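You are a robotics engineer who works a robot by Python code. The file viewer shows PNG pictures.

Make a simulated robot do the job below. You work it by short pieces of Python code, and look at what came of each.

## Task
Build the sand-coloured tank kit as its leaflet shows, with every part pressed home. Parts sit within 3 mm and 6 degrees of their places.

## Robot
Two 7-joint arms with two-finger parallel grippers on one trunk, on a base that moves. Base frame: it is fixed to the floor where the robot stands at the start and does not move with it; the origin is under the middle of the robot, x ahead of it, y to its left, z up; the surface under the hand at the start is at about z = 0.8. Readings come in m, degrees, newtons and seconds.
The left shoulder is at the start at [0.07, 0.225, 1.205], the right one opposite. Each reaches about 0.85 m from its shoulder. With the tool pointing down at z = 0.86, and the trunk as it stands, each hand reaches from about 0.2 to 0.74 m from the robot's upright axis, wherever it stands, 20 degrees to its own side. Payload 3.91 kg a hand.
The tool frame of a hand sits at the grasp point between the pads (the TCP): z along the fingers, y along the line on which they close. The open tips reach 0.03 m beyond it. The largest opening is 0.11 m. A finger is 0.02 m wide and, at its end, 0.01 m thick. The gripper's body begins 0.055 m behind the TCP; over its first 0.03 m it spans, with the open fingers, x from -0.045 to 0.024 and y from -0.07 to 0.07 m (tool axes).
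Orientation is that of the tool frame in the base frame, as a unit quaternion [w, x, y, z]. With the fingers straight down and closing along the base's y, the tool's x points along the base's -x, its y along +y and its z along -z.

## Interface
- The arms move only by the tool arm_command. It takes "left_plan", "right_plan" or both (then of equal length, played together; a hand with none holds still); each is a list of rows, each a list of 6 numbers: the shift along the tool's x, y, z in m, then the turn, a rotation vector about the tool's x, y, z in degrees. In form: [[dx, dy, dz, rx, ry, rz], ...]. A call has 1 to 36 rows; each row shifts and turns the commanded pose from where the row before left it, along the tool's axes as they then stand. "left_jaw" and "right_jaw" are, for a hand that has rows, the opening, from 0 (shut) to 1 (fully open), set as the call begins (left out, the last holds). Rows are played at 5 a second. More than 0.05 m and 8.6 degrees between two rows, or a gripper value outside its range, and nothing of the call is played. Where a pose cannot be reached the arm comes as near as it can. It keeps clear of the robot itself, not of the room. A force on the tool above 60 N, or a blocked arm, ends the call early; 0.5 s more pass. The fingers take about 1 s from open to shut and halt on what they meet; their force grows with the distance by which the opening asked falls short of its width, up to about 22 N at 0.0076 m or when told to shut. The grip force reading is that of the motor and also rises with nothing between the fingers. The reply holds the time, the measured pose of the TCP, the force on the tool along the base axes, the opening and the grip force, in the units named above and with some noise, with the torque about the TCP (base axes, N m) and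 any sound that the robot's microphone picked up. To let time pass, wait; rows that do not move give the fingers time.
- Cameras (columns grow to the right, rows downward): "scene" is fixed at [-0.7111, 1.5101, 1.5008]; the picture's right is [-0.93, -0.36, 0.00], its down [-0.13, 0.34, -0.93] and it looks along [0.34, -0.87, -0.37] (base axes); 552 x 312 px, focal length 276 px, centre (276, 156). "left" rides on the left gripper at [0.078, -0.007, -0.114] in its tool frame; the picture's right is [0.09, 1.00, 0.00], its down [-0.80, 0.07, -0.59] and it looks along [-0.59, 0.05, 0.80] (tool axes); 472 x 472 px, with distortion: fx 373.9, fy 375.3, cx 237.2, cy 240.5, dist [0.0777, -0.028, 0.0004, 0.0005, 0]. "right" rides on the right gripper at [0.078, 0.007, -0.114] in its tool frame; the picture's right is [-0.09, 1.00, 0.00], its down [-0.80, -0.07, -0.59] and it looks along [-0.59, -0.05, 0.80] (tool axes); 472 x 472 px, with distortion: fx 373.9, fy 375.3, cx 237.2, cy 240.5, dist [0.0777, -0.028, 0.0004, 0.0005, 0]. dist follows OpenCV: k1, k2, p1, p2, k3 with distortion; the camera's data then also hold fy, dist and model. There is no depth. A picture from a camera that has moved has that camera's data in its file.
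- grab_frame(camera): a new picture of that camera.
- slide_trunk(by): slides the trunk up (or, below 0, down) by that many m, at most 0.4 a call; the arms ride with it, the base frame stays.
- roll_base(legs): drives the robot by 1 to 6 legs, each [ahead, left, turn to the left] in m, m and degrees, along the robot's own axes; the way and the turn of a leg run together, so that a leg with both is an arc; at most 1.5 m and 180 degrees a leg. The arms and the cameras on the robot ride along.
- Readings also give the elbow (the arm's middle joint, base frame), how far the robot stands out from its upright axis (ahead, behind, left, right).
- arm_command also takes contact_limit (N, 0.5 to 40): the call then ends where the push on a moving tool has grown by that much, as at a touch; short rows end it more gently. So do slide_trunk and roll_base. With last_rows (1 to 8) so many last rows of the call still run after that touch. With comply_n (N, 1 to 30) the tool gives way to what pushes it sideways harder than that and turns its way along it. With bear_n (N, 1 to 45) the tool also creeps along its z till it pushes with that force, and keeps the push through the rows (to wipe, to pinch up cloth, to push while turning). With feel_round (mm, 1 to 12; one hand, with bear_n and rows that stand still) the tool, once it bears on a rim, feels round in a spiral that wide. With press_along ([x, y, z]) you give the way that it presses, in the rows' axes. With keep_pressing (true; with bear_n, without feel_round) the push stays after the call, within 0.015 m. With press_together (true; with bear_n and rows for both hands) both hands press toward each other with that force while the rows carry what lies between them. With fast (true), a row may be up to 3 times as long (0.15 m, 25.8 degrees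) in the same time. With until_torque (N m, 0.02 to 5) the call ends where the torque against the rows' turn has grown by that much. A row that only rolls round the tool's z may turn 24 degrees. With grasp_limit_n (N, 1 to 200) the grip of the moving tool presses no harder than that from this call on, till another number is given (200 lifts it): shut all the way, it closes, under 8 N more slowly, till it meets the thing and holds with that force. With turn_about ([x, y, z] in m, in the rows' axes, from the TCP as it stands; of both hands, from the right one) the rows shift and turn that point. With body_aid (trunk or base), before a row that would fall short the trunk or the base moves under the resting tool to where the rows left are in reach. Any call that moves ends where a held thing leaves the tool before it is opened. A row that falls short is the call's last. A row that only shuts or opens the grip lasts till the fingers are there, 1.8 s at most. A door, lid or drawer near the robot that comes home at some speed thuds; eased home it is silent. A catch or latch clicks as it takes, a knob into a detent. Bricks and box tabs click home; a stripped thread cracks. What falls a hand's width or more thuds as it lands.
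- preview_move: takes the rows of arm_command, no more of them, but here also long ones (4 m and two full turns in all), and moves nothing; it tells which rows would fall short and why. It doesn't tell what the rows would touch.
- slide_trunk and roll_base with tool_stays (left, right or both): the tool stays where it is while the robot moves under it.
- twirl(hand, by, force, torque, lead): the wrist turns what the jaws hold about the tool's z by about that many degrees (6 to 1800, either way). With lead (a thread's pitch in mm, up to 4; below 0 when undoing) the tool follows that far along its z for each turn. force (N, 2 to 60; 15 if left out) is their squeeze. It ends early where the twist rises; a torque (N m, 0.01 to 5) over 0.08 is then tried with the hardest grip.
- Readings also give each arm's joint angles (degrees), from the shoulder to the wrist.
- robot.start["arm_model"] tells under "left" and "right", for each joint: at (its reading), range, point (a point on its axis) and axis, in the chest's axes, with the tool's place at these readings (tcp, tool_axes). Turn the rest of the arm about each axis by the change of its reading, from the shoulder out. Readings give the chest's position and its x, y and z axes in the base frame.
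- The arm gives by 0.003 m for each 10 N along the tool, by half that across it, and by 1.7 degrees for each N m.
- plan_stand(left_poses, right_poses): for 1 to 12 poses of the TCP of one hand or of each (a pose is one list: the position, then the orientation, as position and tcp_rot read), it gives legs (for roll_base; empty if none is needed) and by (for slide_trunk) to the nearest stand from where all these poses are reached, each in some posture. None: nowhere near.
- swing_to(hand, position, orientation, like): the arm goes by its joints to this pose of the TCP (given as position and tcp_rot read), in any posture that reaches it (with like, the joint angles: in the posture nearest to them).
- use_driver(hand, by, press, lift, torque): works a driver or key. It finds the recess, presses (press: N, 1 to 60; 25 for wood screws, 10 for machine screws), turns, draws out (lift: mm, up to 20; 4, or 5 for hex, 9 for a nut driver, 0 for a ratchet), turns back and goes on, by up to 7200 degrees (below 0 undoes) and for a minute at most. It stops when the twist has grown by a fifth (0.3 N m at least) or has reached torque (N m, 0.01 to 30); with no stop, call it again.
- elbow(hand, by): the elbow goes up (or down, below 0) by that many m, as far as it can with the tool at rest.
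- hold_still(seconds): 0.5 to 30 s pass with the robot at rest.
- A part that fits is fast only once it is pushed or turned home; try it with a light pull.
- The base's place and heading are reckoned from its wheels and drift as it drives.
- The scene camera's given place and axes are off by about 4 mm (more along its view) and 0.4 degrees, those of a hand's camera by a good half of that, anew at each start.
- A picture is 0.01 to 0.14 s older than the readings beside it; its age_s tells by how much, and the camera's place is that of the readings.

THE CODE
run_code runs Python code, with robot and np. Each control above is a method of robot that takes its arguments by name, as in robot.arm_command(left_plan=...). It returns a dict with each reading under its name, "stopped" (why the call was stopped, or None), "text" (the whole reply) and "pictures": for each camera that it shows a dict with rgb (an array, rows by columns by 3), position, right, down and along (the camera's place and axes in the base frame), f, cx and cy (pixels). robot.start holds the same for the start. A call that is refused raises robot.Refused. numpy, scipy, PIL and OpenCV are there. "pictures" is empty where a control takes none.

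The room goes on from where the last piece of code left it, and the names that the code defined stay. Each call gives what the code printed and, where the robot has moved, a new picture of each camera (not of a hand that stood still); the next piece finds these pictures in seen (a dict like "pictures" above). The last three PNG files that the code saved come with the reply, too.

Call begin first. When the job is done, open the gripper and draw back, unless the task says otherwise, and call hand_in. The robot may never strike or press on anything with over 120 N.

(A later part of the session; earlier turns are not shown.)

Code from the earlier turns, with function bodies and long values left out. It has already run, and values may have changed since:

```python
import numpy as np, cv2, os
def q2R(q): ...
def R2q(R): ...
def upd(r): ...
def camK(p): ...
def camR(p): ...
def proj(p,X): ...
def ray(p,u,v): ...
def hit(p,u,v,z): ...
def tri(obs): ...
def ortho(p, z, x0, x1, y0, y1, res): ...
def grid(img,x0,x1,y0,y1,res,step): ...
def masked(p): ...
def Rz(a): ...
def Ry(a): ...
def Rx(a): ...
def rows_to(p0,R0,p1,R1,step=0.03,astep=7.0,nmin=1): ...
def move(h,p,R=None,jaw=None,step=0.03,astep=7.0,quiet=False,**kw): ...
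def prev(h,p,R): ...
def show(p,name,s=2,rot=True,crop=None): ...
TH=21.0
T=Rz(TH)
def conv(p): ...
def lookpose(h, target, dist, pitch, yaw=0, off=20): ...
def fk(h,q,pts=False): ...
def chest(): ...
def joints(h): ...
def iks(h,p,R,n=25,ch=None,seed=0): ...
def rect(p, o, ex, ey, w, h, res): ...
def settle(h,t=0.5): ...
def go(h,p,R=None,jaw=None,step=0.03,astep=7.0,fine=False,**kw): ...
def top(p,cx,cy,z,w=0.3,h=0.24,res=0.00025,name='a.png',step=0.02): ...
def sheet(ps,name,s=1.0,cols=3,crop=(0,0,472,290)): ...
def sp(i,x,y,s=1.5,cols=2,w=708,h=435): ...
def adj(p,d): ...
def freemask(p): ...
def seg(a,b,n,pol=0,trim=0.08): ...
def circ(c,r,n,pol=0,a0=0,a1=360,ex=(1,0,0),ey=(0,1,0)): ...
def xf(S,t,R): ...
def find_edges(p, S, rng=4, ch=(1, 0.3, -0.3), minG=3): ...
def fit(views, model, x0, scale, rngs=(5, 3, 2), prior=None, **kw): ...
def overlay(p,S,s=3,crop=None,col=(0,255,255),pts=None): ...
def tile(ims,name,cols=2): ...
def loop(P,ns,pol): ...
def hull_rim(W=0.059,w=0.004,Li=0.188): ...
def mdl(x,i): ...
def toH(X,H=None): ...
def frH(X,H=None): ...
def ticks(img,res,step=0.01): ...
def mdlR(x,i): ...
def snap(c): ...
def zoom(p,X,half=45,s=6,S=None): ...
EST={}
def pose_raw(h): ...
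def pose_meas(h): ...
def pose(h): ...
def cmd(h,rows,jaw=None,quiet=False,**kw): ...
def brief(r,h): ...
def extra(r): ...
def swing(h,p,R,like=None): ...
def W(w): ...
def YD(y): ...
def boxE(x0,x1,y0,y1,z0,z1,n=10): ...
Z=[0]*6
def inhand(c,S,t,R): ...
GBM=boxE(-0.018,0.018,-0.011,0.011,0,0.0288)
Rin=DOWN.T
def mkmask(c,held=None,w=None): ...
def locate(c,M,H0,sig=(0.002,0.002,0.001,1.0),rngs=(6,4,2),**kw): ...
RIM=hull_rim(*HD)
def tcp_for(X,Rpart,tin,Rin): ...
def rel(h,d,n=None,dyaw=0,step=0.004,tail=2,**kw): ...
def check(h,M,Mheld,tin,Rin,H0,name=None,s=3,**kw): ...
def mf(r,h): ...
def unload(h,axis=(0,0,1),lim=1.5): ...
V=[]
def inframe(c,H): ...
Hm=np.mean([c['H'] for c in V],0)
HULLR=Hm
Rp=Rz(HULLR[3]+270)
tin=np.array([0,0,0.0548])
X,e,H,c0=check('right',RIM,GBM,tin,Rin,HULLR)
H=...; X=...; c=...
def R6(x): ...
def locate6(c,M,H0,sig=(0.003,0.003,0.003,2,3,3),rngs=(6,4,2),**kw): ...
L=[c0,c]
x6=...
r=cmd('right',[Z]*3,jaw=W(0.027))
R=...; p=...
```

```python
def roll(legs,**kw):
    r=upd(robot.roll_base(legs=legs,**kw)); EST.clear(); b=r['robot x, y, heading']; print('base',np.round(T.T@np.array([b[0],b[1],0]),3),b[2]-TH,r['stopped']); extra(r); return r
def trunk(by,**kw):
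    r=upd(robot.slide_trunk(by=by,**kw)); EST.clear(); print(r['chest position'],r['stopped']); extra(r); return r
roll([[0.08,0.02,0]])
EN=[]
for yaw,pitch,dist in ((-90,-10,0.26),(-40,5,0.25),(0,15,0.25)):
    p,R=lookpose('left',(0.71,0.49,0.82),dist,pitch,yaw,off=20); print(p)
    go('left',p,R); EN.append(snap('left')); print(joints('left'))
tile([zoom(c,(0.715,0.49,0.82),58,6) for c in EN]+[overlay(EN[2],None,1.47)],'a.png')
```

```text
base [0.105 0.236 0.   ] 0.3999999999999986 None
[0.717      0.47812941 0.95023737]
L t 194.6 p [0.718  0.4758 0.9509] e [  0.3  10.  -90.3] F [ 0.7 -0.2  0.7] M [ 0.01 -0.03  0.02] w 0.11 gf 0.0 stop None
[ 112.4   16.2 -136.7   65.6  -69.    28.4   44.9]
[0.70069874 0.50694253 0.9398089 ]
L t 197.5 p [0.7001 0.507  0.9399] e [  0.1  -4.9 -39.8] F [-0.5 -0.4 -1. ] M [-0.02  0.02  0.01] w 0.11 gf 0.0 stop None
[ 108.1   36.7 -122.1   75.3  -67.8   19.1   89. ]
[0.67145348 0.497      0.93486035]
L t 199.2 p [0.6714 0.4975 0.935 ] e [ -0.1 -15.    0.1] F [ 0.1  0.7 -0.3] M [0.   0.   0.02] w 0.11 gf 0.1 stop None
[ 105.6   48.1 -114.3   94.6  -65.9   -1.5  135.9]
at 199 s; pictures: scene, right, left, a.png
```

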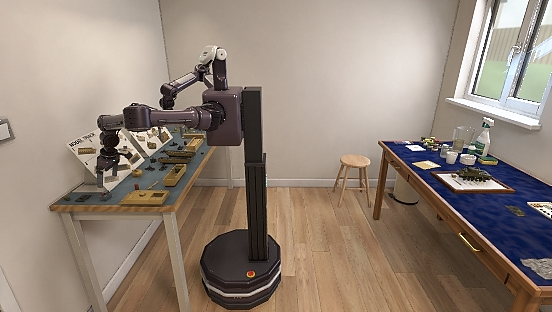

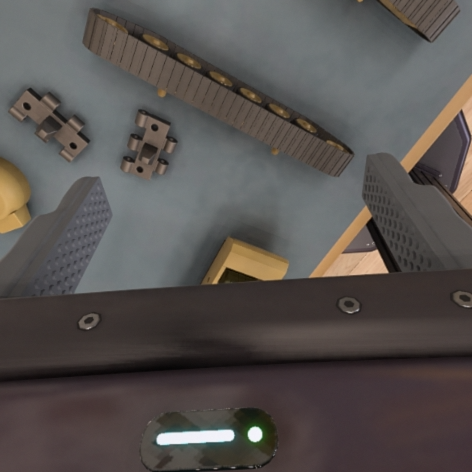

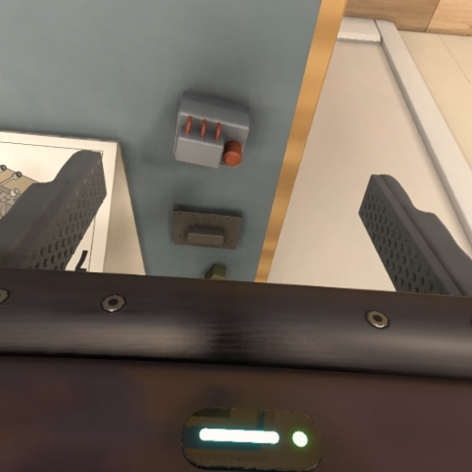

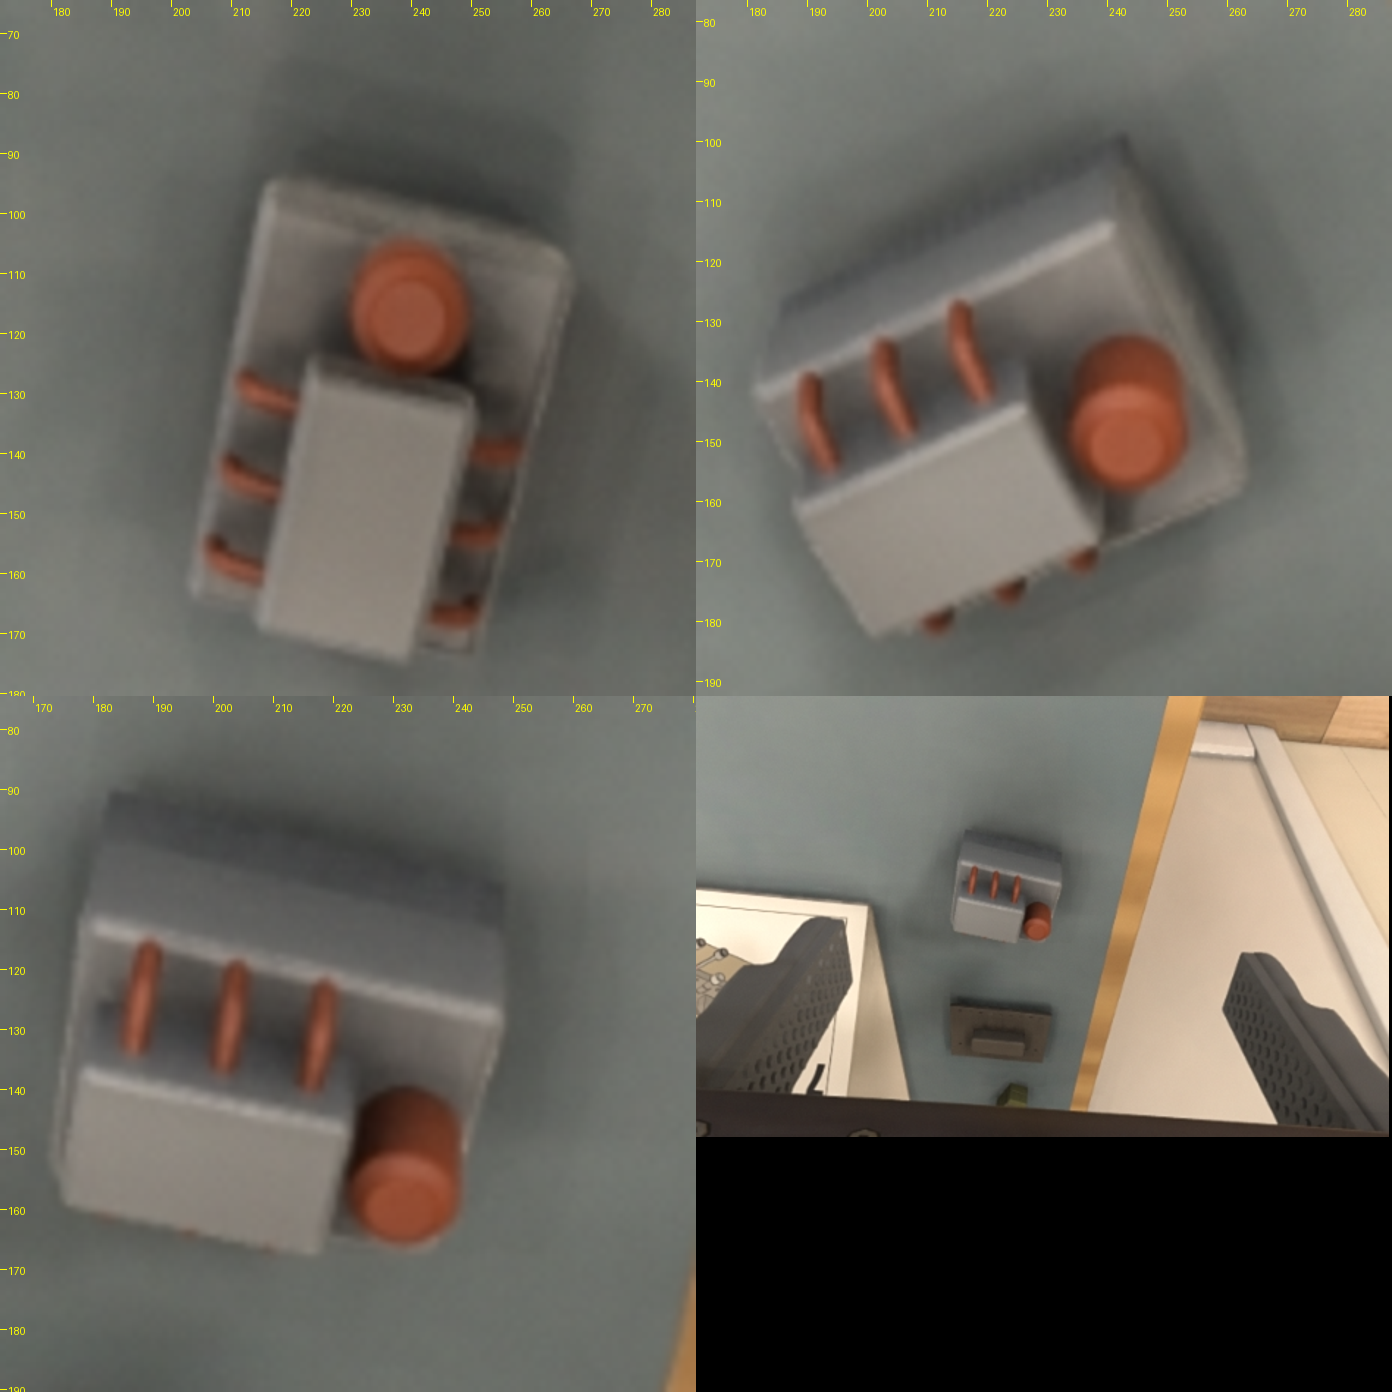

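```python
e0,e1,e2=EN
pts={'head near front':[(e0,222.5,126.3),(e1,226.7,143.5),(e2,222.7,145.7)],
'head near rear':[(e0,214,169.5),(e1,187.7,161),(e2,177.7,136.3)],
'head far rear':[(e0,239.5,174.7),(e1,200.7,182.5),(e2,174.3,159)],
'head far front':[(e0,250.5,131),(e1,239.3,166),(e2,218,167.5)],
'body near front':[(e0,215,100),(e1,241.3,114),(e2,248,127.5)],
'body near rear':[(e0,203,163.5),(e1,181,141.3),(e2,178.3,112)],
'body far front':[(e0,267,110.5),(e1,263.3,157.5),(e2,237,167)],
'bottom near front':[(e1,242.7,98.7),(e2,248.7,105.7)],
'bottom near rear':[(e1,185.7,126.3),(e2,182.7,90)],
'cap':[(e0,239.7,117.5),(e1,243.3,150.7),(e2,231.7,160)]}
E={}
for k,o in pts.items():
    X,e=tri(o); E[k]=X; print(k,np.round(X,4),np.abs(e).max())
```

```text
head near front [0.7107 0.4908 0.839 ] 0.6
head near rear [0.7068 0.4637 0.8388] 0.5
head far rear [0.7234 0.4612 0.8395] 0.9
head far front [0.7279 0.4888 0.8389] 1.2
body near front [0.705 0.505 0.827] 1.4
body near rear [0.6988 0.4632 0.8258] 1.0
body far front [0.738  0.5008 0.8256] 0.8
bottom near front [0.7072 0.5056 0.7996] 0.5
bottom near rear [0.7007 0.4622 0.7991] 0.1
cap [0.7205 0.4968 0.8395] 0.3
at 199 s; pictures: none, as the robot has not moved
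```

```python
def eng(d,side=1):
    Lh0,Lh1,Wh,Hh,L,Wb,Hb,W0=d
    S=[loop([(Lh0,-Wh/2,Hh),(Lh1,-Wh/2,Hh),(Lh1,Wh/2,Hh),(Lh0,Wh/2,Hh)],[12,8,12,8],1),
       seg((L/2,Wb/2,Hb),(-L/2,Wb/2,Hb),16,1), seg((L/2,W0/2,0),(-L/2,W0/2,0),16,-1),
       seg((L/2,-Wb/2,Hb),(L/2,Wb/2,Hb),10,0)]
    return np.vstack(S)
d0=[-0.0197,0.0078,0.017,0.0395,0.043,0.033,0.0265,0.030]
EP=np.array([0.7184,0.482,0.7995,81.6])
tile([zoom(c,(0.715,0.49,0.82),58,4,xf(eng(d0),EP[:3],Rz(EP[3]))) for c in EN],'b.png',3)
go('left',(0.7184,0.482,0.90),YD(-8.4),jaw=W(0.062))
go('left',(0.7184,0.482,0.875),YD(-8.4))
c=snap('left'); print(joints('left'))
zoom(c,(0.7184,0.482,0.82),110,5,xf(eng(d0),EP[:3],Rz(EP[3]))).save('a.png')
```

```text
L t 200.5 p [0.7182 0.4822 0.9001] e [ 0.1  0.1 -8.4] F [0.3 0.1 0.7] M [ 0.01 -0.   -0.05] w 0.0626 gf 0.2 stop None
L t 201.2 p [0.7183 0.4815 0.8747] e [ 0.1  0.  -8.3] F [-0.3  0.  -0.9] M [0. 0. 0.] w 0.0626 gf 0.1 stop None
[  97.6   24.9 -121.2   59.8  -68.6   19.4  118.1]
at 201 s; pictures: scene, left, b.png, a.png
```

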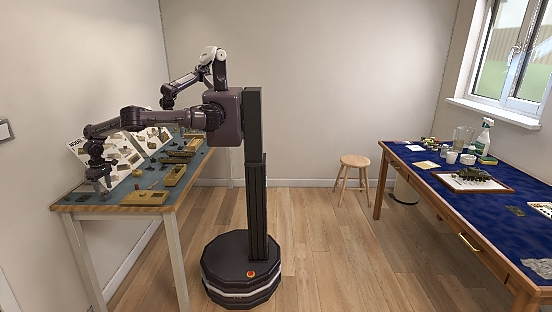

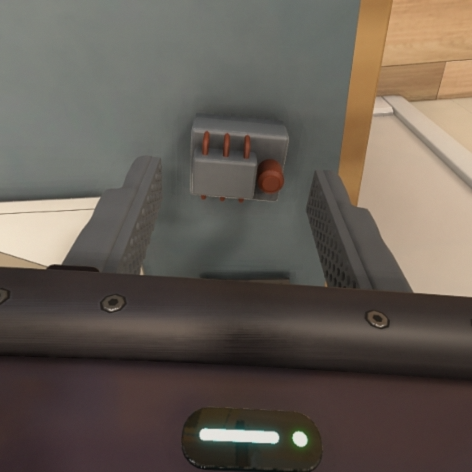

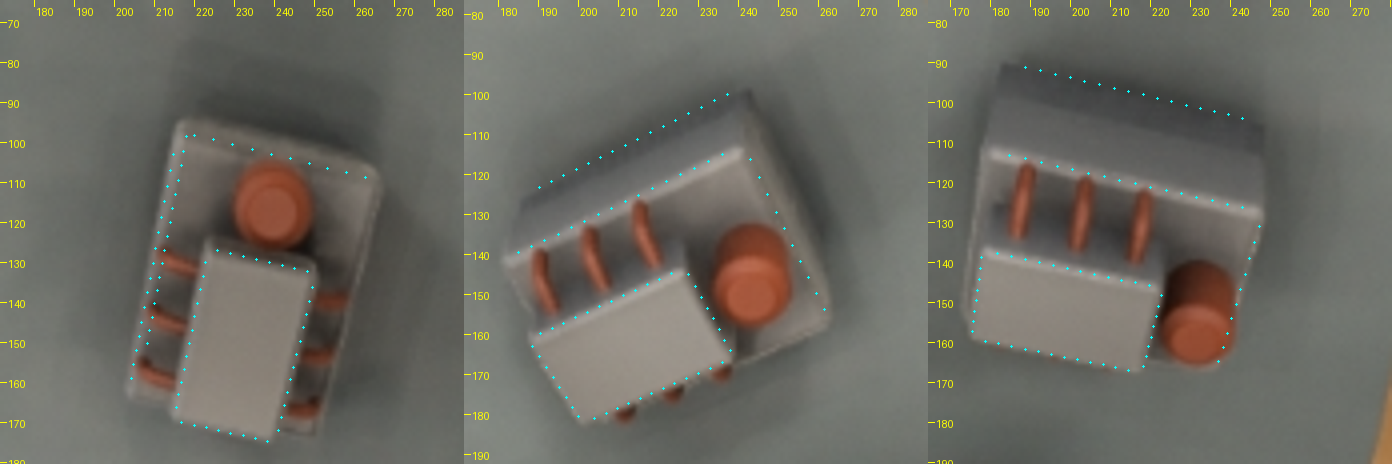

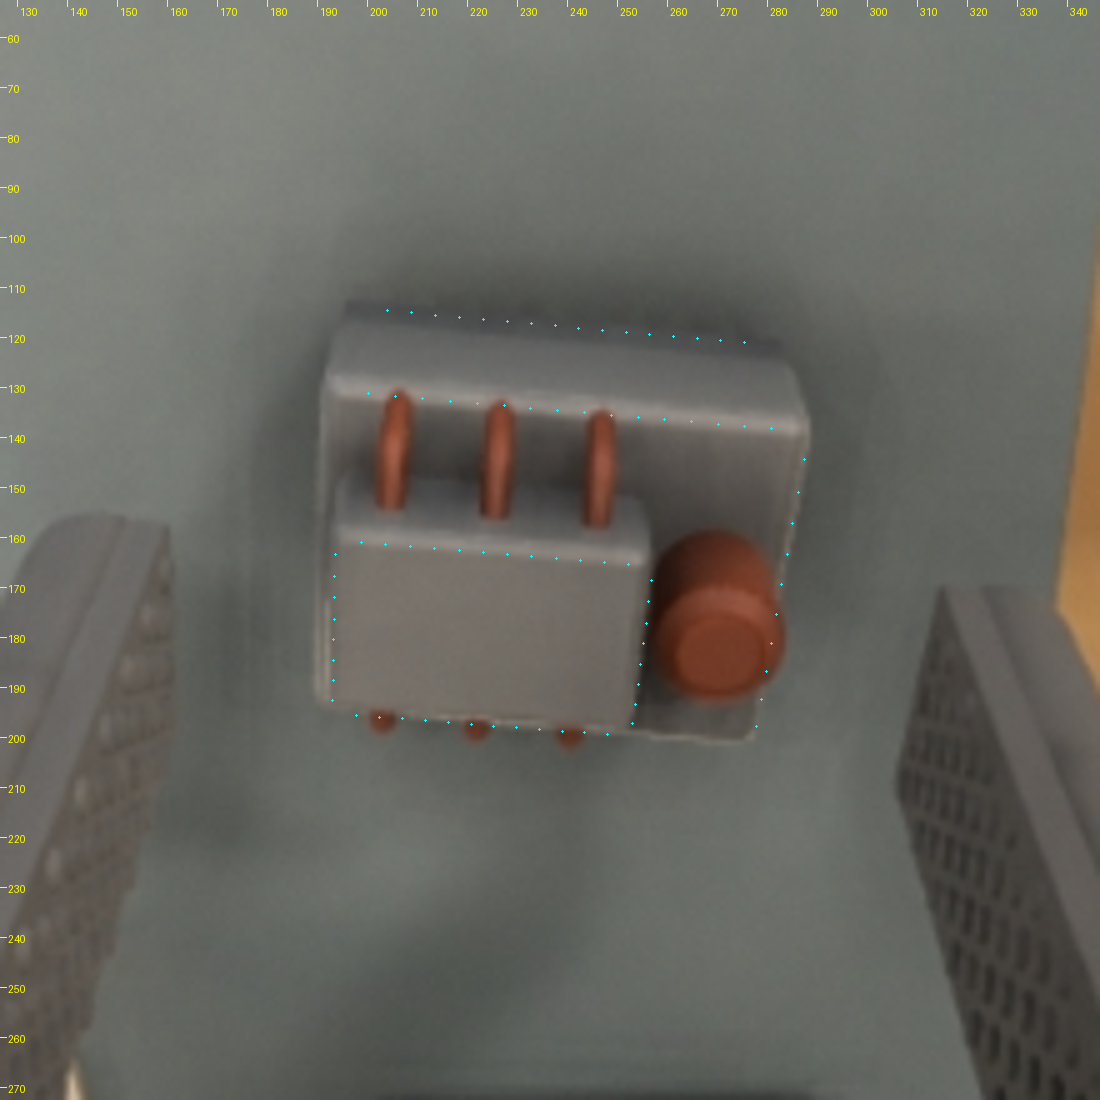

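```python
go('left',(0.7184,0.482,0.8425),YD(-8.4),step=0.005,contact_limit=4)
r=cmd('left',[Z]*2,jaw=W(0.048))
r=cmd('left',[Z]*5,jaw=0)
GP=pose('left'); c1=snap('left')
go('left',(0.7184,0.482,0.90),YD(-8.4),step=0.015)
c2=snap('left')
Rin=np.array([[0,1,0],[1,0,0],[0,0,-1.]]); tin=np.array([0,0,GP[0][2]-0.7995]); ENM=eng(d0)
tile([zoom(c,c['tp']+c['tR']@[0,0,0.02],80,4.3,inhand(c,ENM,tin,Rin)) for c in (c1,c2)],'a.png')
```

```text
L t 203.2 p [0.7185 0.4825 0.8426] e [ 0.1  0.  -8.3] F [0.1 0.2 0. ] M [-0.02  0.01  0.  ] w 0.0626 gf 0.1 stop None
L t 204.2 p [0.7185 0.4825 0.8427] e [ 0.1  0.1 -8.3] F [-0.2 -0.  -0.1] M [ 0.   -0.04  0.01] w 0.0475 gf 0.0 stop None
L t 205.8 p [0.7185 0.4825 0.8423] e [ 0.2  0.2 -8.3] F [-0.4  0.1  1.6] M [ 0.04 -0.03 -0.01] w 0.043 gf 21.8 stop None
L t 207.2 p [0.7183 0.4828 0.8998] e [-0.1 -0.1 -8.4] F [ 0.2  0.  -0.9] M [ 0.01  0.02 -0.03] w 0.043 gf 21.9 stop None
at 207 s; pictures: scene, left, a.png
```

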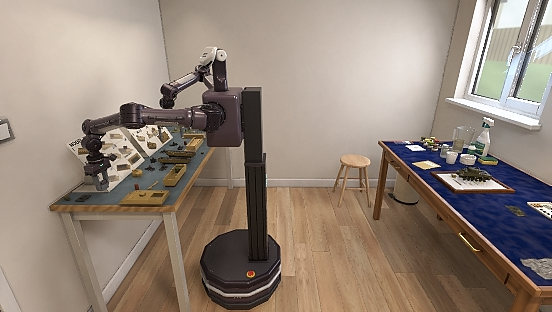

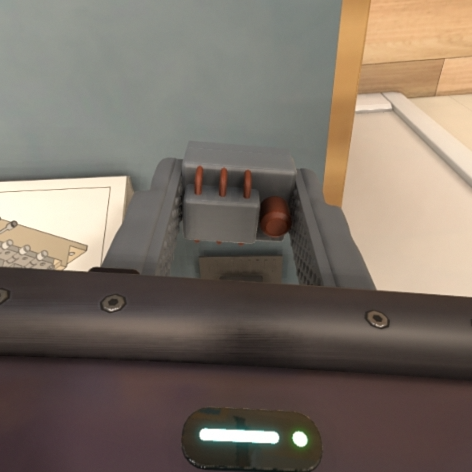

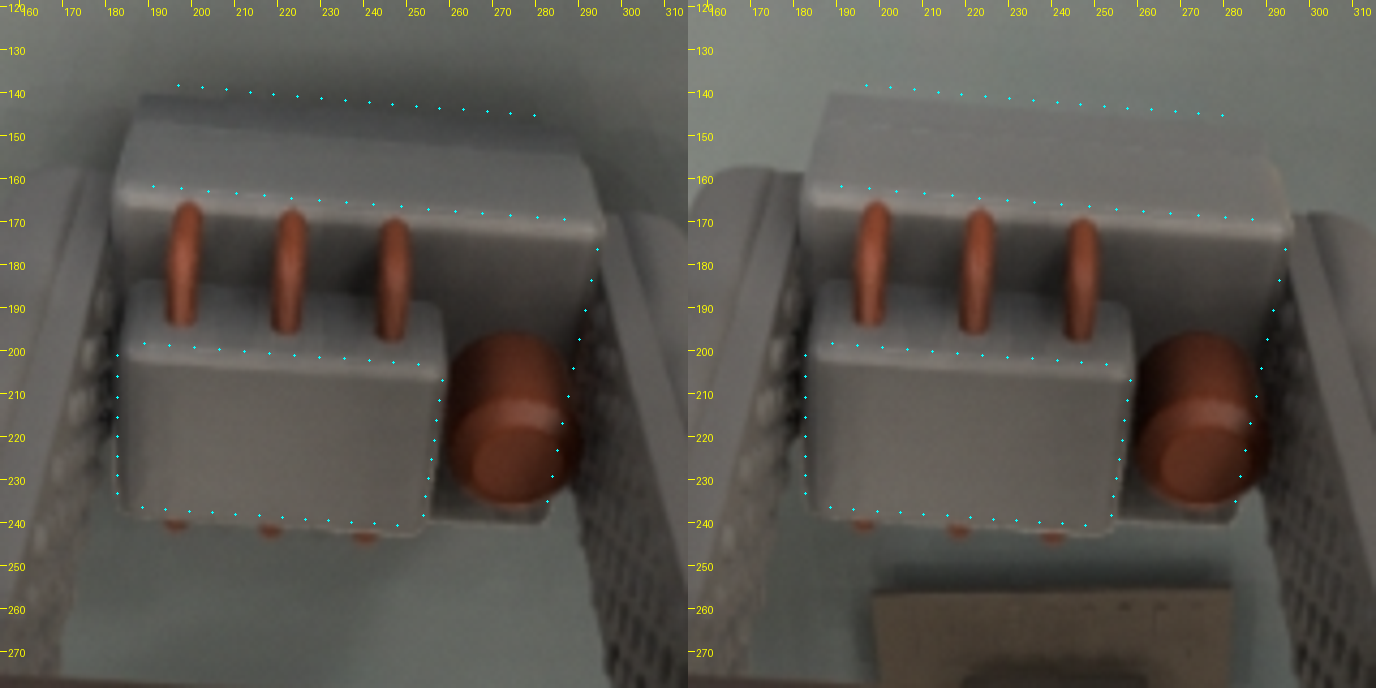

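```python
tin=np.array([-0.0006,0.0,0.0424])
ENB=np.vstack([ENM,boxE(-0.0215,0.0215,-0.0165,0.0165,0,0.04,4)])
go('left',(0.62,0.45,0.97),YD(-60))
go('left',(0.50,0.36,0.97),YD(-150))
p,R=tcp_for(frH((0.0402,0,0.05),HULLR),Rz(HULLR[3]),tin,Rin)
go('left',p,R); print(joints('left'))
X,e,H,c=check('left',RIM,ENB,tin,Rin,HULLR,'a.png',sig=(0.005,0.005,0.001,1),rngs=(10,6,3,2))
```

```text
L t 209.3 p [0.6206 0.4477 0.971 ] e [ -0.1  -0.2 -60.2] F [0.4 0.3 0.6] M [-0.    0.02  0.  ] w 0.043 gf 22.2 stop None
L t 212.7 p [0.4972 0.3622 0.9697] e [  -0.2    0.1 -150. ] F [-0.6  0.   0. ] M [ 0.01 -0.01  0.02] w 0.043 gf 21.8 stop None
L t 214.3 p [0.4491 0.3248 0.9378] e [ -0.1  -0.  179.8] F [ 0.6 -0.1 -0.1] M [0.03 0.01 0.01] w 0.043 gf 22.0 stop None
[ 122.2   25.7 -121.8  129.1  -59.5   12.3    8. ]
n 89 med res 0.12
located [  0.4466   0.3671   0.8488 -90.0703]
part in frame [42.28  1.38 47.52] [-0.03  0.17 -0.08]
at 214 s; pictures: scene, left, a.png
```

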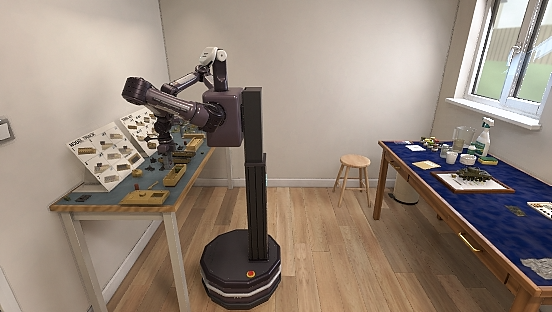

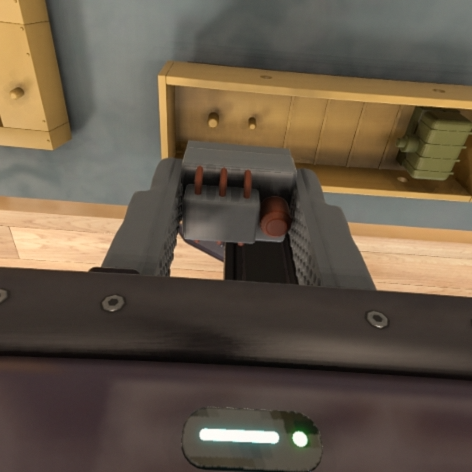

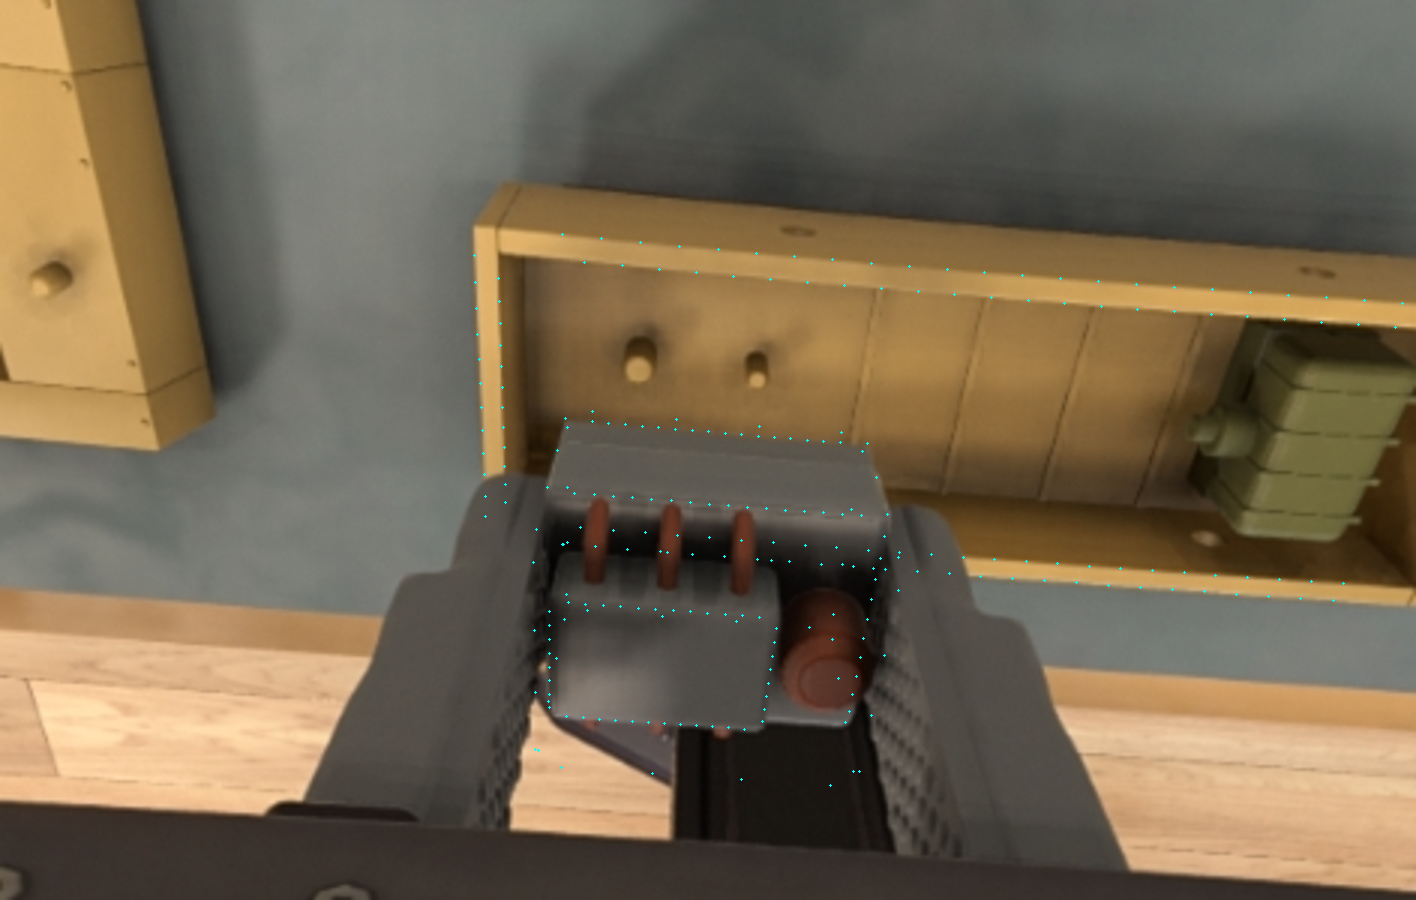

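```python
def servo(h,M,Mheld,tin,Rin,H0,target,yaw=0,it=2,tol=0.0003,name=None,step=0.004,cl=4,**kw):
    for i in range(it+1):
        X,e,H,c=check(h,M,Mheld,tin,Rin,H0,name,**kw); H0=H
        d=np.array(target)-X; dy=(yaw-e[2]+180)%360-180
        if i==it or (np.linalg.norm(d[:2])<tol and abs(d[2])<0.0015 and abs(dy)<0.25): break
        r=rel(h,Rz(H[3])@d,dyaw=dy,step=step,contact_limit=cl)
        if r['stopped']: break
    return X,e,H,c
HL=H
X,e,H,c=servo('left',RIM,ENB,tin,Rin,HL,(0.0402,0,0.008),it=1,step=0.008)
X,e,H,c=servo('left',RIM,ENB,tin,Rin,H,(0.0402,0,-0.018),it=3,name='a.png')
r=rel('left',(0,0,-0.016),step=0.001,contact_limit=4)
X,e,H,c=check('left',RIM,ENB,tin,Rin,H,'a.png')
```

```text
n 89 med res 0.12
located [  0.4466   0.3671   0.8488 -90.0658]
part in frame [42.28  1.37 47.48] [-0.03  0.17 -0.09]
L t 216.5 p [0.4484 0.3266 0.8988] e [ -0.1   0.  179.9] F [ 0.5  0.5 -0.3] M [0.02 0.03 0.01] w 0.043 gf 22.0 stop None
n 69 med res 0.15
located [  0.4477   0.367    0.8485 -90.2169]
part in frame [40.22  0.19  8.27] [ 0.05  0.13 -0.03]
n 69 med res 0.16
located [  0.4477   0.367    0.8485 -90.2179]
part in frame [40.22  0.2   8.29] [ 0.05  0.13 -0.03]
L t 218.5 p [0.4484 0.3268 0.8726] e [ -0.    0.  179.9] F [-0.2 -1.4  0. ] M [ 0.01 -0.01 -0.03] w 0.043 gf 21.7 stop None
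n 53 med res 0.18
located [  0.4468   0.366    0.8491 -90.1119]
part in frame [ 39.3    0.12 -18.19] [ 0.01  0.06 -0.06]
L t 219.3 p [0.4488 0.3259 0.8729] e [ -0.1  -0.  179.9] F [-0.3 -0.6  0.5] M [ 0.01  0.02 -0.02] w 0.043 gf 22.1 stop None
n 52 med res 0.18
located [  0.4479   0.3664   0.8496 -90.0602]
part in frame [ 40.82   0.09 -18.4 ] [-0.03  0.12 -0.1 ]
L t 220.1 p [0.4487 0.3266 0.8737] e [ -0.1   0.  179.9] F [ 0.9 -0.2 -0.5] M [0.   0.   0.03] w 0.043 gf 22.0 stop None
n 54 med res 0.16
located [  0.4476   0.3671   0.8508 -90.181 ]
part in frame [ 40.3   -0.02 -17.8 ] [ 0.01  0.1  -0.03]
L t 224.3 p [0.4482 0.3272 0.8604] e [ -0.    0.1 179.9] F [-0.9  0.2  0.4] M [-0.03  0.03  0.01] w 0.043 gf 22.8 stop stopped in row 18 (left hand): the force on the tool changed by as much as was asked; the commanded pose now lies on the row's line, as far along as the tool got
   > stopped in row 18 (left hand): the force on the tool changed by as much as was asked; the commanded pose now lies on the row's line, as far along as the tool got
n 43 med res 0.15
located [  0.4477   0.3666   0.8503 -90.2406]
part in frame [ 39.86  -0.1  -31.28] [0.1  0.07 0.09]
at 224 s; pictures: scene, left, a.png
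```

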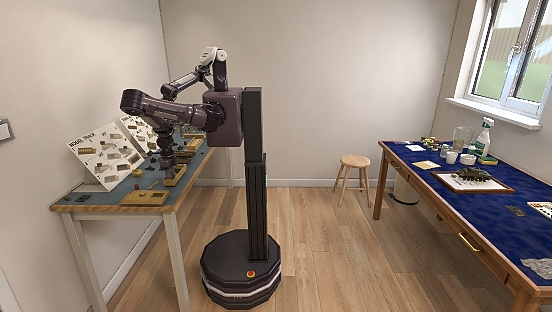

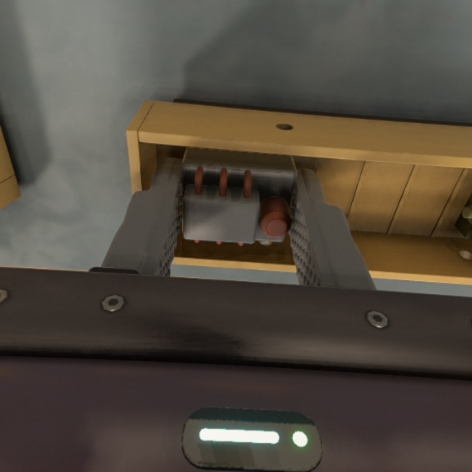

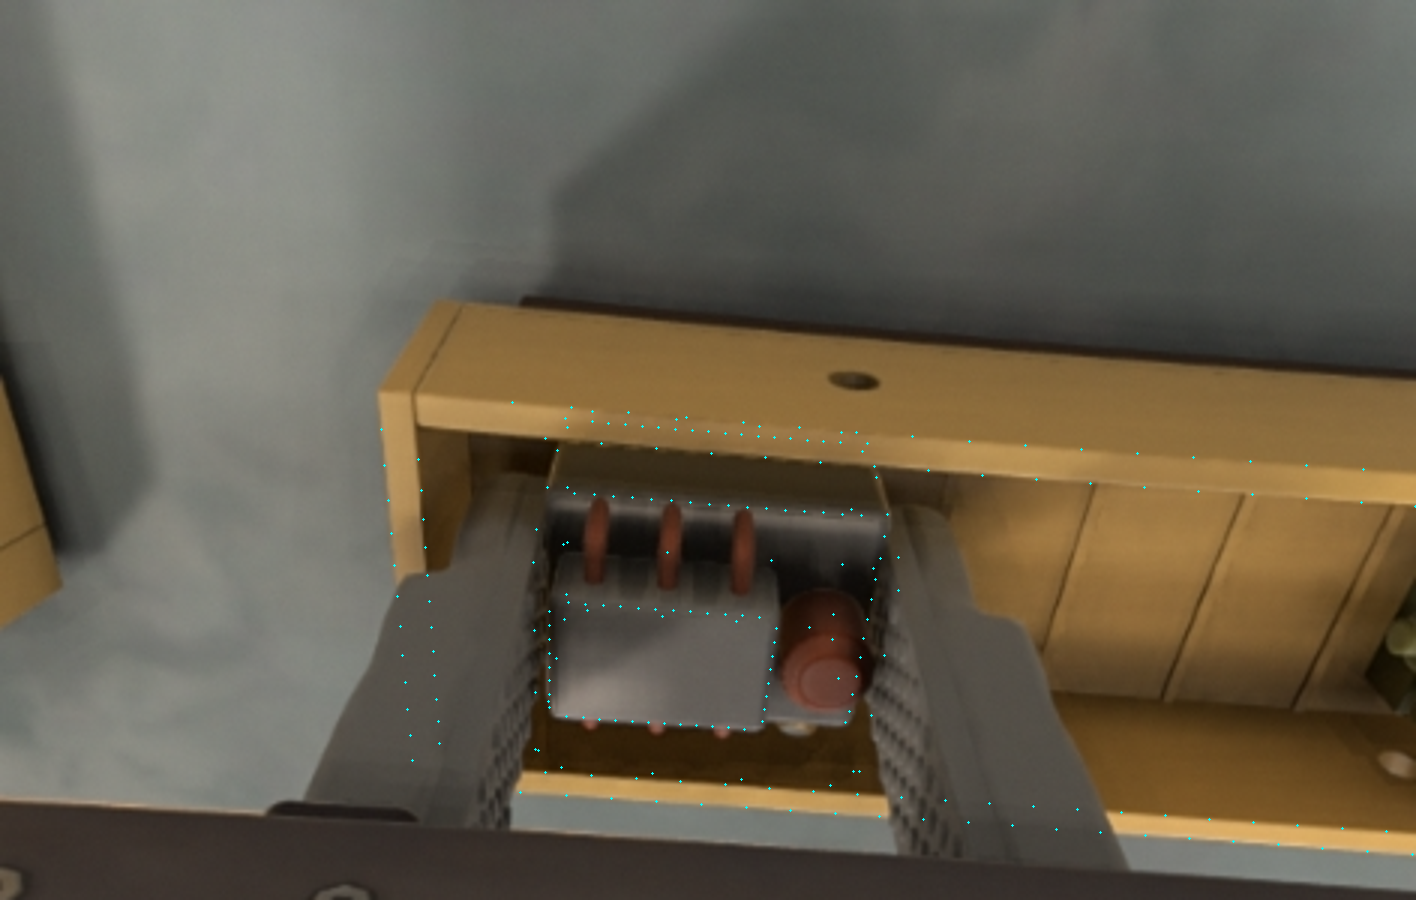

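```python
r=cmd('left',[Z]*14,bear_n=25)
X,e,H,c0=check('left',RIM,ENB,tin,Rin,H)
unload('left')
L=[snap('left')]
for i in range(4):
    r=rel('left',(0,0,0.0009),tail=5); print(mf(r,'left'))
    X,e,H,c=check('left',RIM,ENB,tin,Rin,H,sig=(0.002,0.002,0.003,1))
    if mf(r,'left')[2]<-2: break
sheet(L+[c],'a.png',1.5,2)
```

```text
L t 227.2 p [0.4485 0.3262 0.8599] e [ -0.1   0.2 179.7] F [-1.2  2.8 26.4] M [ 0.04  0.07 -0.02] w 0.043 gf 22.3 stop None
n 42 med res 0.14
located [  0.4481   0.3663   0.8502 -90.3184]
part in frame [ 40.04  -0.15 -31.85] [0.23 0.05 0.06]
L t 232.0 p [0.45   0.3277 0.8603] e [ -0.    0.  179.8] F [-0.6 -0.5  0.4] M [-0.02 -0.02  0.05] w 0.043 gf 22.4 stop None
L t 233.3 p [0.4497 0.3279 0.8607] e [ -0.   -0.  179.8] F [-0.1 -0.6  0.4] M [ 0.04  0.01 -0.01] w 0.043 gf 22.4 stop None
[-0.   -0.31 -0.24]
n 40 med res 0.16
located [  0.448    0.3674   0.8487 -90.007 ]
part in frame [ 39.5   -0.29 -31.29] [ 0.    0.06 -0.18]
L t 234.6 p [0.4496 0.3277 0.8618] e [ -0.1  -0.  179.8] F [ 0.4 -0.1  0.5] M [-0.01  0.    0.01] w 0.043 gf 22.3 stop None
[ 0.03  0.13 -0.34]
n 43 med res 0.13
located [  0.4491   0.3669   0.8499 -90.2836]
part in frame [ 39.92   0.04 -29.77] [0.01 0.1  0.06]
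L t 235.9 p [0.4495 0.3277 0.8626] e [ -0.1  -0.  179.8] F [-0.2  1.1  0.1] M [-0.   -0.03 -0.03] w 0.043 gf 22.7 stop None
[-0.04  0.06 -0.31]
n 41 med res 0.17
located [  0.449    0.3669   0.8499 -90.2479]
part in frame [ 39.52   0.03 -29.34] [0.01 0.09 0.03]
L t 237.2 p [0.4494 0.3278 0.8636] e [ -0.1  -0.  179.8] F [-0.2 -0.3  0.3] M [ 0.02  0.   -0.04] w 0.043 gf 22.1 stop None
[ 0.01 -0.1  -0.51]
n 51 med res 0.16
located [  0.448    0.3675   0.8494 -90.1787]
part in frame [ 39.47   0.04 -27.49] [0.02 0.08 0.  ]
at 237 s; pictures: scene, left, a.png
```

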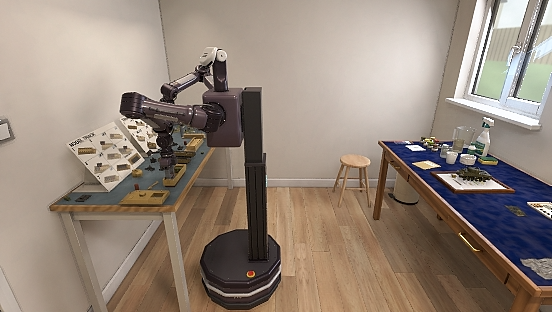

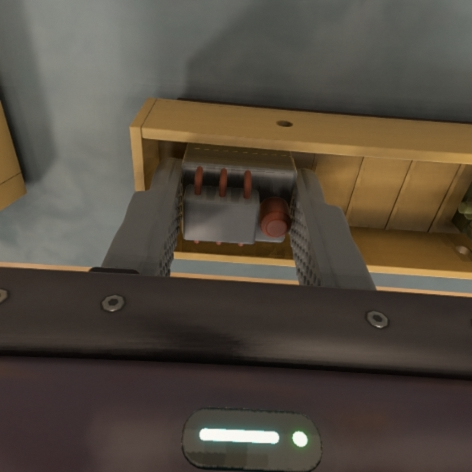

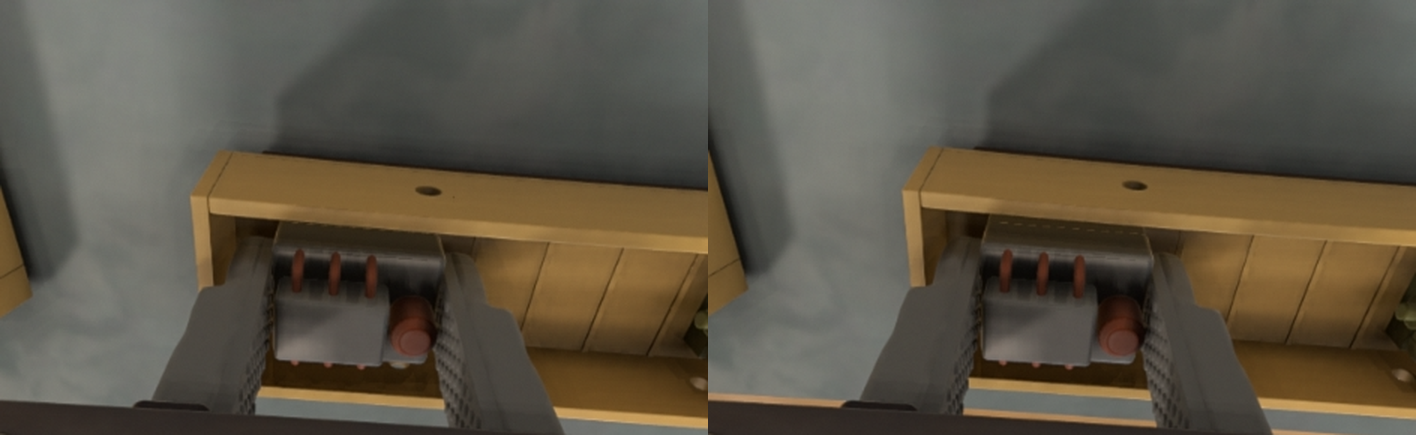

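```python
r=rel('left',(0,0,-0.006),step=0.001,contact_limit=4)
p0,R0=pose('left'); p0=p0.copy()
r=cmd('left',[Z]*3,jaw=W(0.0475))
rel('left',(0,0,0.034),step=0.008)
r=cmd('left',[Z]*4,jaw=0)
rel('left',(0,0.004,0))
r=rel('left',(0,0,-0.012),step=0.001,contact_limit=3)
r=cmd('left',[Z]*18,bear_n=40)
unload('left')
rel('left',(0,0,0.008))
r=cmd('left',[Z]*3,jaw=W(0.0485))
X,e,H,c=servo('left',RIM,ENB,tin,Rin,H,(0.0400,0,0.002),it=2)
X,e,H,c=servo('left',RIM,ENB,tin,Rin,H,(0.0400,0,-0.031),it=1,step=0.003)
r=cmd('left',[Z]*5,jaw=0); print(mf(r,'left'))
L=[snap('left')]
for i in range(4):
    r=rel('left',(0,0,0.0009),tail=5); print(mf(r,'left'))
    X,e,H,c=check('left',RIM,ENB,tin,Rin,H,sig=(0.002,0.002,0.003,1))
    if mf(r,'left')[2]<-2: break
sheet(L+[c],'a.png',1.5,2)
```

```text
L t 239.2 p [0.4498 0.3268 0.859 ] e [ -0.1  -0.  179.8] F [0.  0.6 1.2] M [0.01 0.02 0.01] w 0.043 gf 22.0 stop stopped in row 7 (left hand): the force on the tool changed by as much as was asked; the commanded pose now lies on the row's line, as far along as the tool got
   > stopped in row 7 (left hand): the force on the tool changed by as much as was asked; the commanded pose now lies on the row's line, as far along as the tool got
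L t 240.3 p [0.4499 0.3268 0.8589] e [ -0.1  -0.  179.8] F [ 0.5 -0.3 -0.2] M [ 0.   -0.02 -0.01] w 0.048 gf 0.0 stop None
L t 241.8 p [0.4491 0.327  0.8932] e [ -0.   -0.  179.9] F [ 0.6 -0.7  0.2] M [0.03 0.02 0.  ] w 0.048 gf 0.1 stop None
L t 243.6 p [0.4489 0.3272 0.8932] e [ -0.1  -0.1 179.9] F [0.6 0.3 0.4] M [-0.    0.02  0.  ] w 0.0003 gf 16.3 stop None
L t 244.6 p [0.4489 0.3314 0.8932] e [ -0.1  -0.2 179.9] F [-0.1 -0.2 -0.4] M [-0.04 -0.02 -0.01] w 0.0003 gf 16.4 stop None
L t 246.7 p [0.4491 0.3314 0.889 ] e [ -0.1  -0.1 179.8] F [0.7 0.5 1.6] M [ 0.01 -0.   -0.04] w 0.0003 gf 16.7 stop stopped in row 8 (left hand): the force on the tool changed by as much as was asked; the commanded pose now lies on the row's line, as far along as the tool got
   > stopped in row 8 (left hand): the force on the tool changed by as much as was asked; the commanded pose now lies on the row's line, as far along as the tool got
L t 250.4 p [0.4496 0.3307 0.8888] e [ -0.1   0.1 179.7] F [-2.8  3.5 39.6] M [ 0.06  0.19 -0.03] w 0.0003 gf 16.8 stop None
L t 253.0 p [0.4495 0.3323 0.8887] e [ -0.1  -0.1 179.8] F [-0.6 -0.3  0.3] M [-0.01 -0.02  0.  ] w 0.0003 gf 17.0 stop None
L t 254.1 p [0.4494 0.3322 0.8964] e [ -0.2  -0.1 179.8] F [1.4 0.  0.6] M [ 0.01 -0.   -0.02] w 0.0003 gf 16.3 stop None
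L t 255.5 p [0.4492 0.332  0.8964] e [  0.1   0.1 179.9] F [-0.2 -0.3  0.4] M [ 0.02 -0.01  0.01] w 0.048 gf 0.1 stop None
n 68 med res 0.18
located [  0.4486   0.3681   0.8499 -90.0583]
part in frame [36.59 -0.27  5.16] [ 0.23 -0.26 -0.09]
L t 256.7 p [0.4494 0.3288 0.8928] e [  0.2   0.1 179.9] F [-0.6 -0.1  0.2] M [0.01 0.03 0.  ] w 0.048 gf 0.1 stop None
n 65 med res 0.17
located [  0.4488   0.3683   0.8497 -90.1292]
part in frame [39.84 -0.32  1.12] [ 0.09 -0.24 -0.09]
L t 257.4 p [0.4498 0.3288 0.8935] e [  0.2   0.1 179.9] F [ 0.7  0.1 -0.7] M [-0.   -0.01  0.01] w 0.048 gf 0.0 stop None
n 66 med res 0.18
located [  0.4484   0.3696   0.8489 -90.0083]
part in frame [40.22  0.77  2.73] [ 0.07 -0.21 -0.12]
n 66 med res 0.17
located [  0.4484   0.3696   0.8489 -90.0124]
part in frame [40.22  0.78  2.76] [ 0.07 -0.21 -0.11]
L t 261.0 p [0.4484 0.3283 0.86  ] e [  0.2   0.1 179.9] F [-0.4 -0.6  0.5] M [-0.    0.02  0.05] w 0.048 gf 0.0 stop None
n 44 med res 0.18
located [  0.448    0.3688   0.8495 -90.0957]
part in frame [ 41.22  -1.46 -31.14] [ 0.16 -0.21 -0.08]
L t 262.6 p [0.4485 0.3279 0.86  ] e [  0.2   0.1 179.9] F [ 0.3 -0.6  0.2] M [-0.02 -0.02  0.  ] w 0.0431 gf 22.4 stop None
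[-0.   -0.09  0.39]
L t 263.9 p [0.4485 0.3275 0.8607] e [  0.2   0.  179.9] F [ 0.3 -0.3  0.4] M [-0.02  0.01  0.02] w 0.0431 gf 21.9 stop None
[ 0.04 -0.24  0.02]
n 43 med res 0.2
located [  0.4473   0.3667   0.8484 -89.8462]
part in frame [ 40.16  -0.15 -30.52] [ 0.07 -0.2  -0.27]
L t 265.2 p [0.4485 0.3276 0.8617] e [  0.1  -0.  179.9] F [ 1.1  0.  -0.9] M [-0.02  0.03  0.01] w 0.0431 gf 21.8 stop None
[-0.14 -0.15 -0.32]
n 45 med res 0.13
located [  0.4473   0.3679   0.8483 -89.7868]
part in frame [ 39.91  -0.16 -29.31] [-0.06 -0.12 -0.37]
L t 266.5 p [0.4485 0.3275 0.8623] e [  0.2  -0.  179.8] F [-0.1  0.7 -0.3] M [-0.02 -0.02 -0.03] w 0.0431 gf 22.2 stop None
[-0.02  0.08 -0.51]
n 49 med res 0.18
located [  0.448    0.3672   0.8477 -89.7741]
part in frame [ 39.68  -0.09 -28.34] [ 0.03 -0.21 -0.39]
L t 267.8 p [0.4489 0.327  0.8631] e [  0.2   0.  179.8] F [ 0.5 -0.2 -0.2] M [ 0.06 -0.01  0.01] w 0.0431 gf 22.0 stop None
[-0.16  0.03  0.01]
n 51 med res 0.18
located [  0.4485   0.3668   0.8489 -90.1112]
part in frame [ 40.08   0.05 -27.98] [ 0.02 -0.19 -0.07]
at 268 s; pictures: scene, a.png
```

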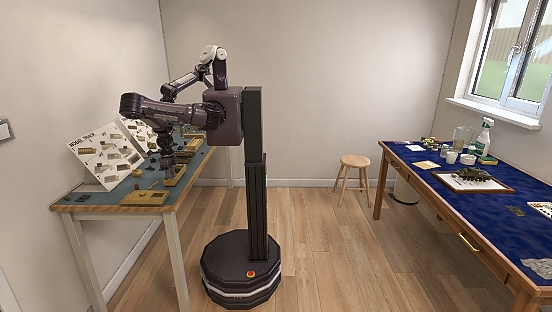

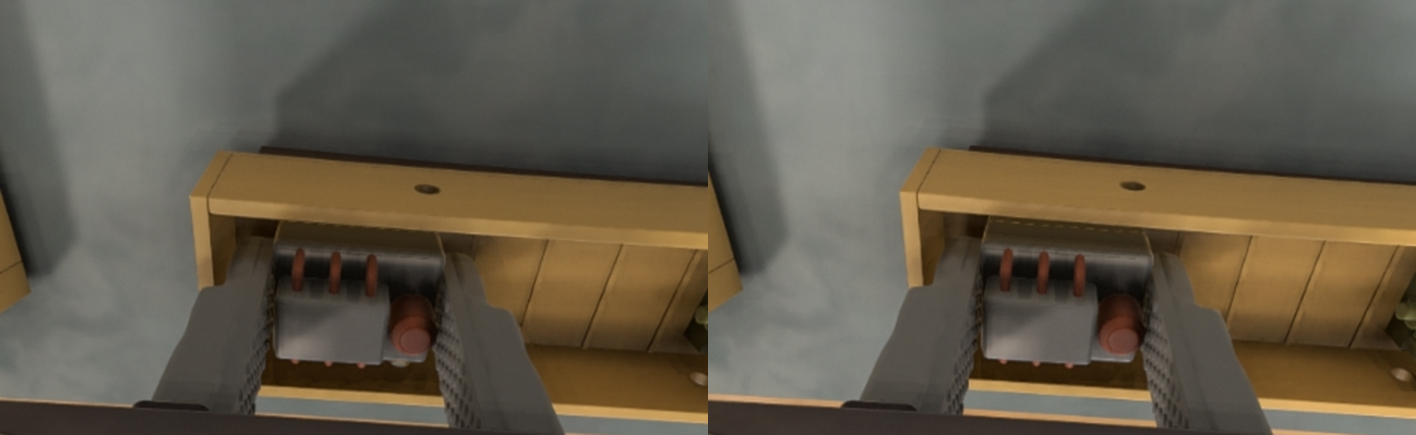

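```python
r=rel('left',(0,0,-0.006),step=0.001,contact_limit=4)
r=cmd('left',[Z]*10,bear_n=20)
unload('left')
r=cmd('left',[Z]*3,jaw=W(0.0475))
rel('left',(0,0,0.05),step=0.008)
go('left',(0.47,0.45,1.02),YD(-120),jaw=1)
TR=[]
for tg,yaw,pitch,dist in (((0.52,-0.02,0.82),90,-15,0.33),((0.52,-0.07,0.82),90,35,0.30),((0.52,0.05,0.82),90,25,0.30)):
    p,R=lookpose('right',tg,dist,pitch,yaw,off=20); print(p)
    r=go('right',p,R); print(joints('right')); TR.append(snap('right'))
for i,nm in enumerate('abc'): overlay(TR[i],None,3).save(nm+'.png')
```

```text
L t 269.6 p [0.4488 0.3276 0.8593] e [  0.2   0.1 179.8] F [ 0.1 -0.1  2. ] M [-0.05 -0.04  0.01] w 0.0431 gf 22.0 stop stopped in row 6 (left hand): the force on the tool changed by as much as was asked; the commanded pose now lies on the row's line, as far along as the tool got
   > stopped in row 6 (left hand): the force on the tool changed by as much as was asked; the commanded pose now lies on the row's line, as far along as the tool got
L t 271.8 p [0.4489 0.3275 0.8591] e [  0.1   0.1 179.8] F [-2.8  0.4 19.8] M [0.02 0.1  0.02] w 0.0431 gf 22.0 stop None
L t 274.9 p [0.449  0.3285 0.8599] e [  0.1  -0.  179.9] F [1.  0.5 1.3] M [ 0.02 -0.05 -0.02] w 0.0431 gf 22.0 stop None
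L t 275.9 p [0.4489 0.3285 0.8597] e [  0.1  -0.1 179.9] F [-0.2  0.6 -0.7] M [ 0.01 -0.01 -0.02] w 0.0479 gf 0.0 stop None
L t 277.8 p [0.4488 0.3287 0.9093] e [  0.1  -0.  179.9] F [-0.2  0.9  0.2] M [ 0.01 -0.   -0.01] w 0.0479 gf 0.1 stop None
L t 280.5 p [0.4688 0.4493 1.0195] e [   0.1    0.  -119.8] F [0.3 0.4 0. ] M [-0.02 -0.    0.01] w 0.1095 gf 0.1 stop None
[ 0.527      -0.00292455  1.01844082]
R t 282.0 p [ 0.5276 -0.0022  1.0185] e [-0.2 15.2 89.9] F [ 0.4  0.2 -0.7] M [ 0.04  0.02 -0.01] w 0.1098 gf 0.1 stop None
[ 137.5   35.3 -133.9  119.3  -76.6   21.7   70.1]
[ 0.527      -0.18646404  0.94342856]
R t 285.2 p [ 0.5268 -0.186   0.9419] e [  0.2 -35.2  89.8] F [ 0.1  0.1 -0.4] M [ 0.   -0.02  0.  ] w 0.1098 gf 0.1 stop None
[ 117.3   81.7 -127.8   85.8  -76.7   39.6    4.8]
[ 0.527      -0.04326155  0.96177717]
R t 287.0 p [ 0.5258 -0.0437  0.9615] e [  0.1 -25.   90.1] F [-0.4 -0.2  0. ] M [0.   0.   0.03] w 0.1098 gf 0.0 stop None
[ 122.9   76.5 -126.   113.8  -67.8   25.1   39.5]
at 287 s; pictures: scene, right, left, a.png, b.png, c.png
```

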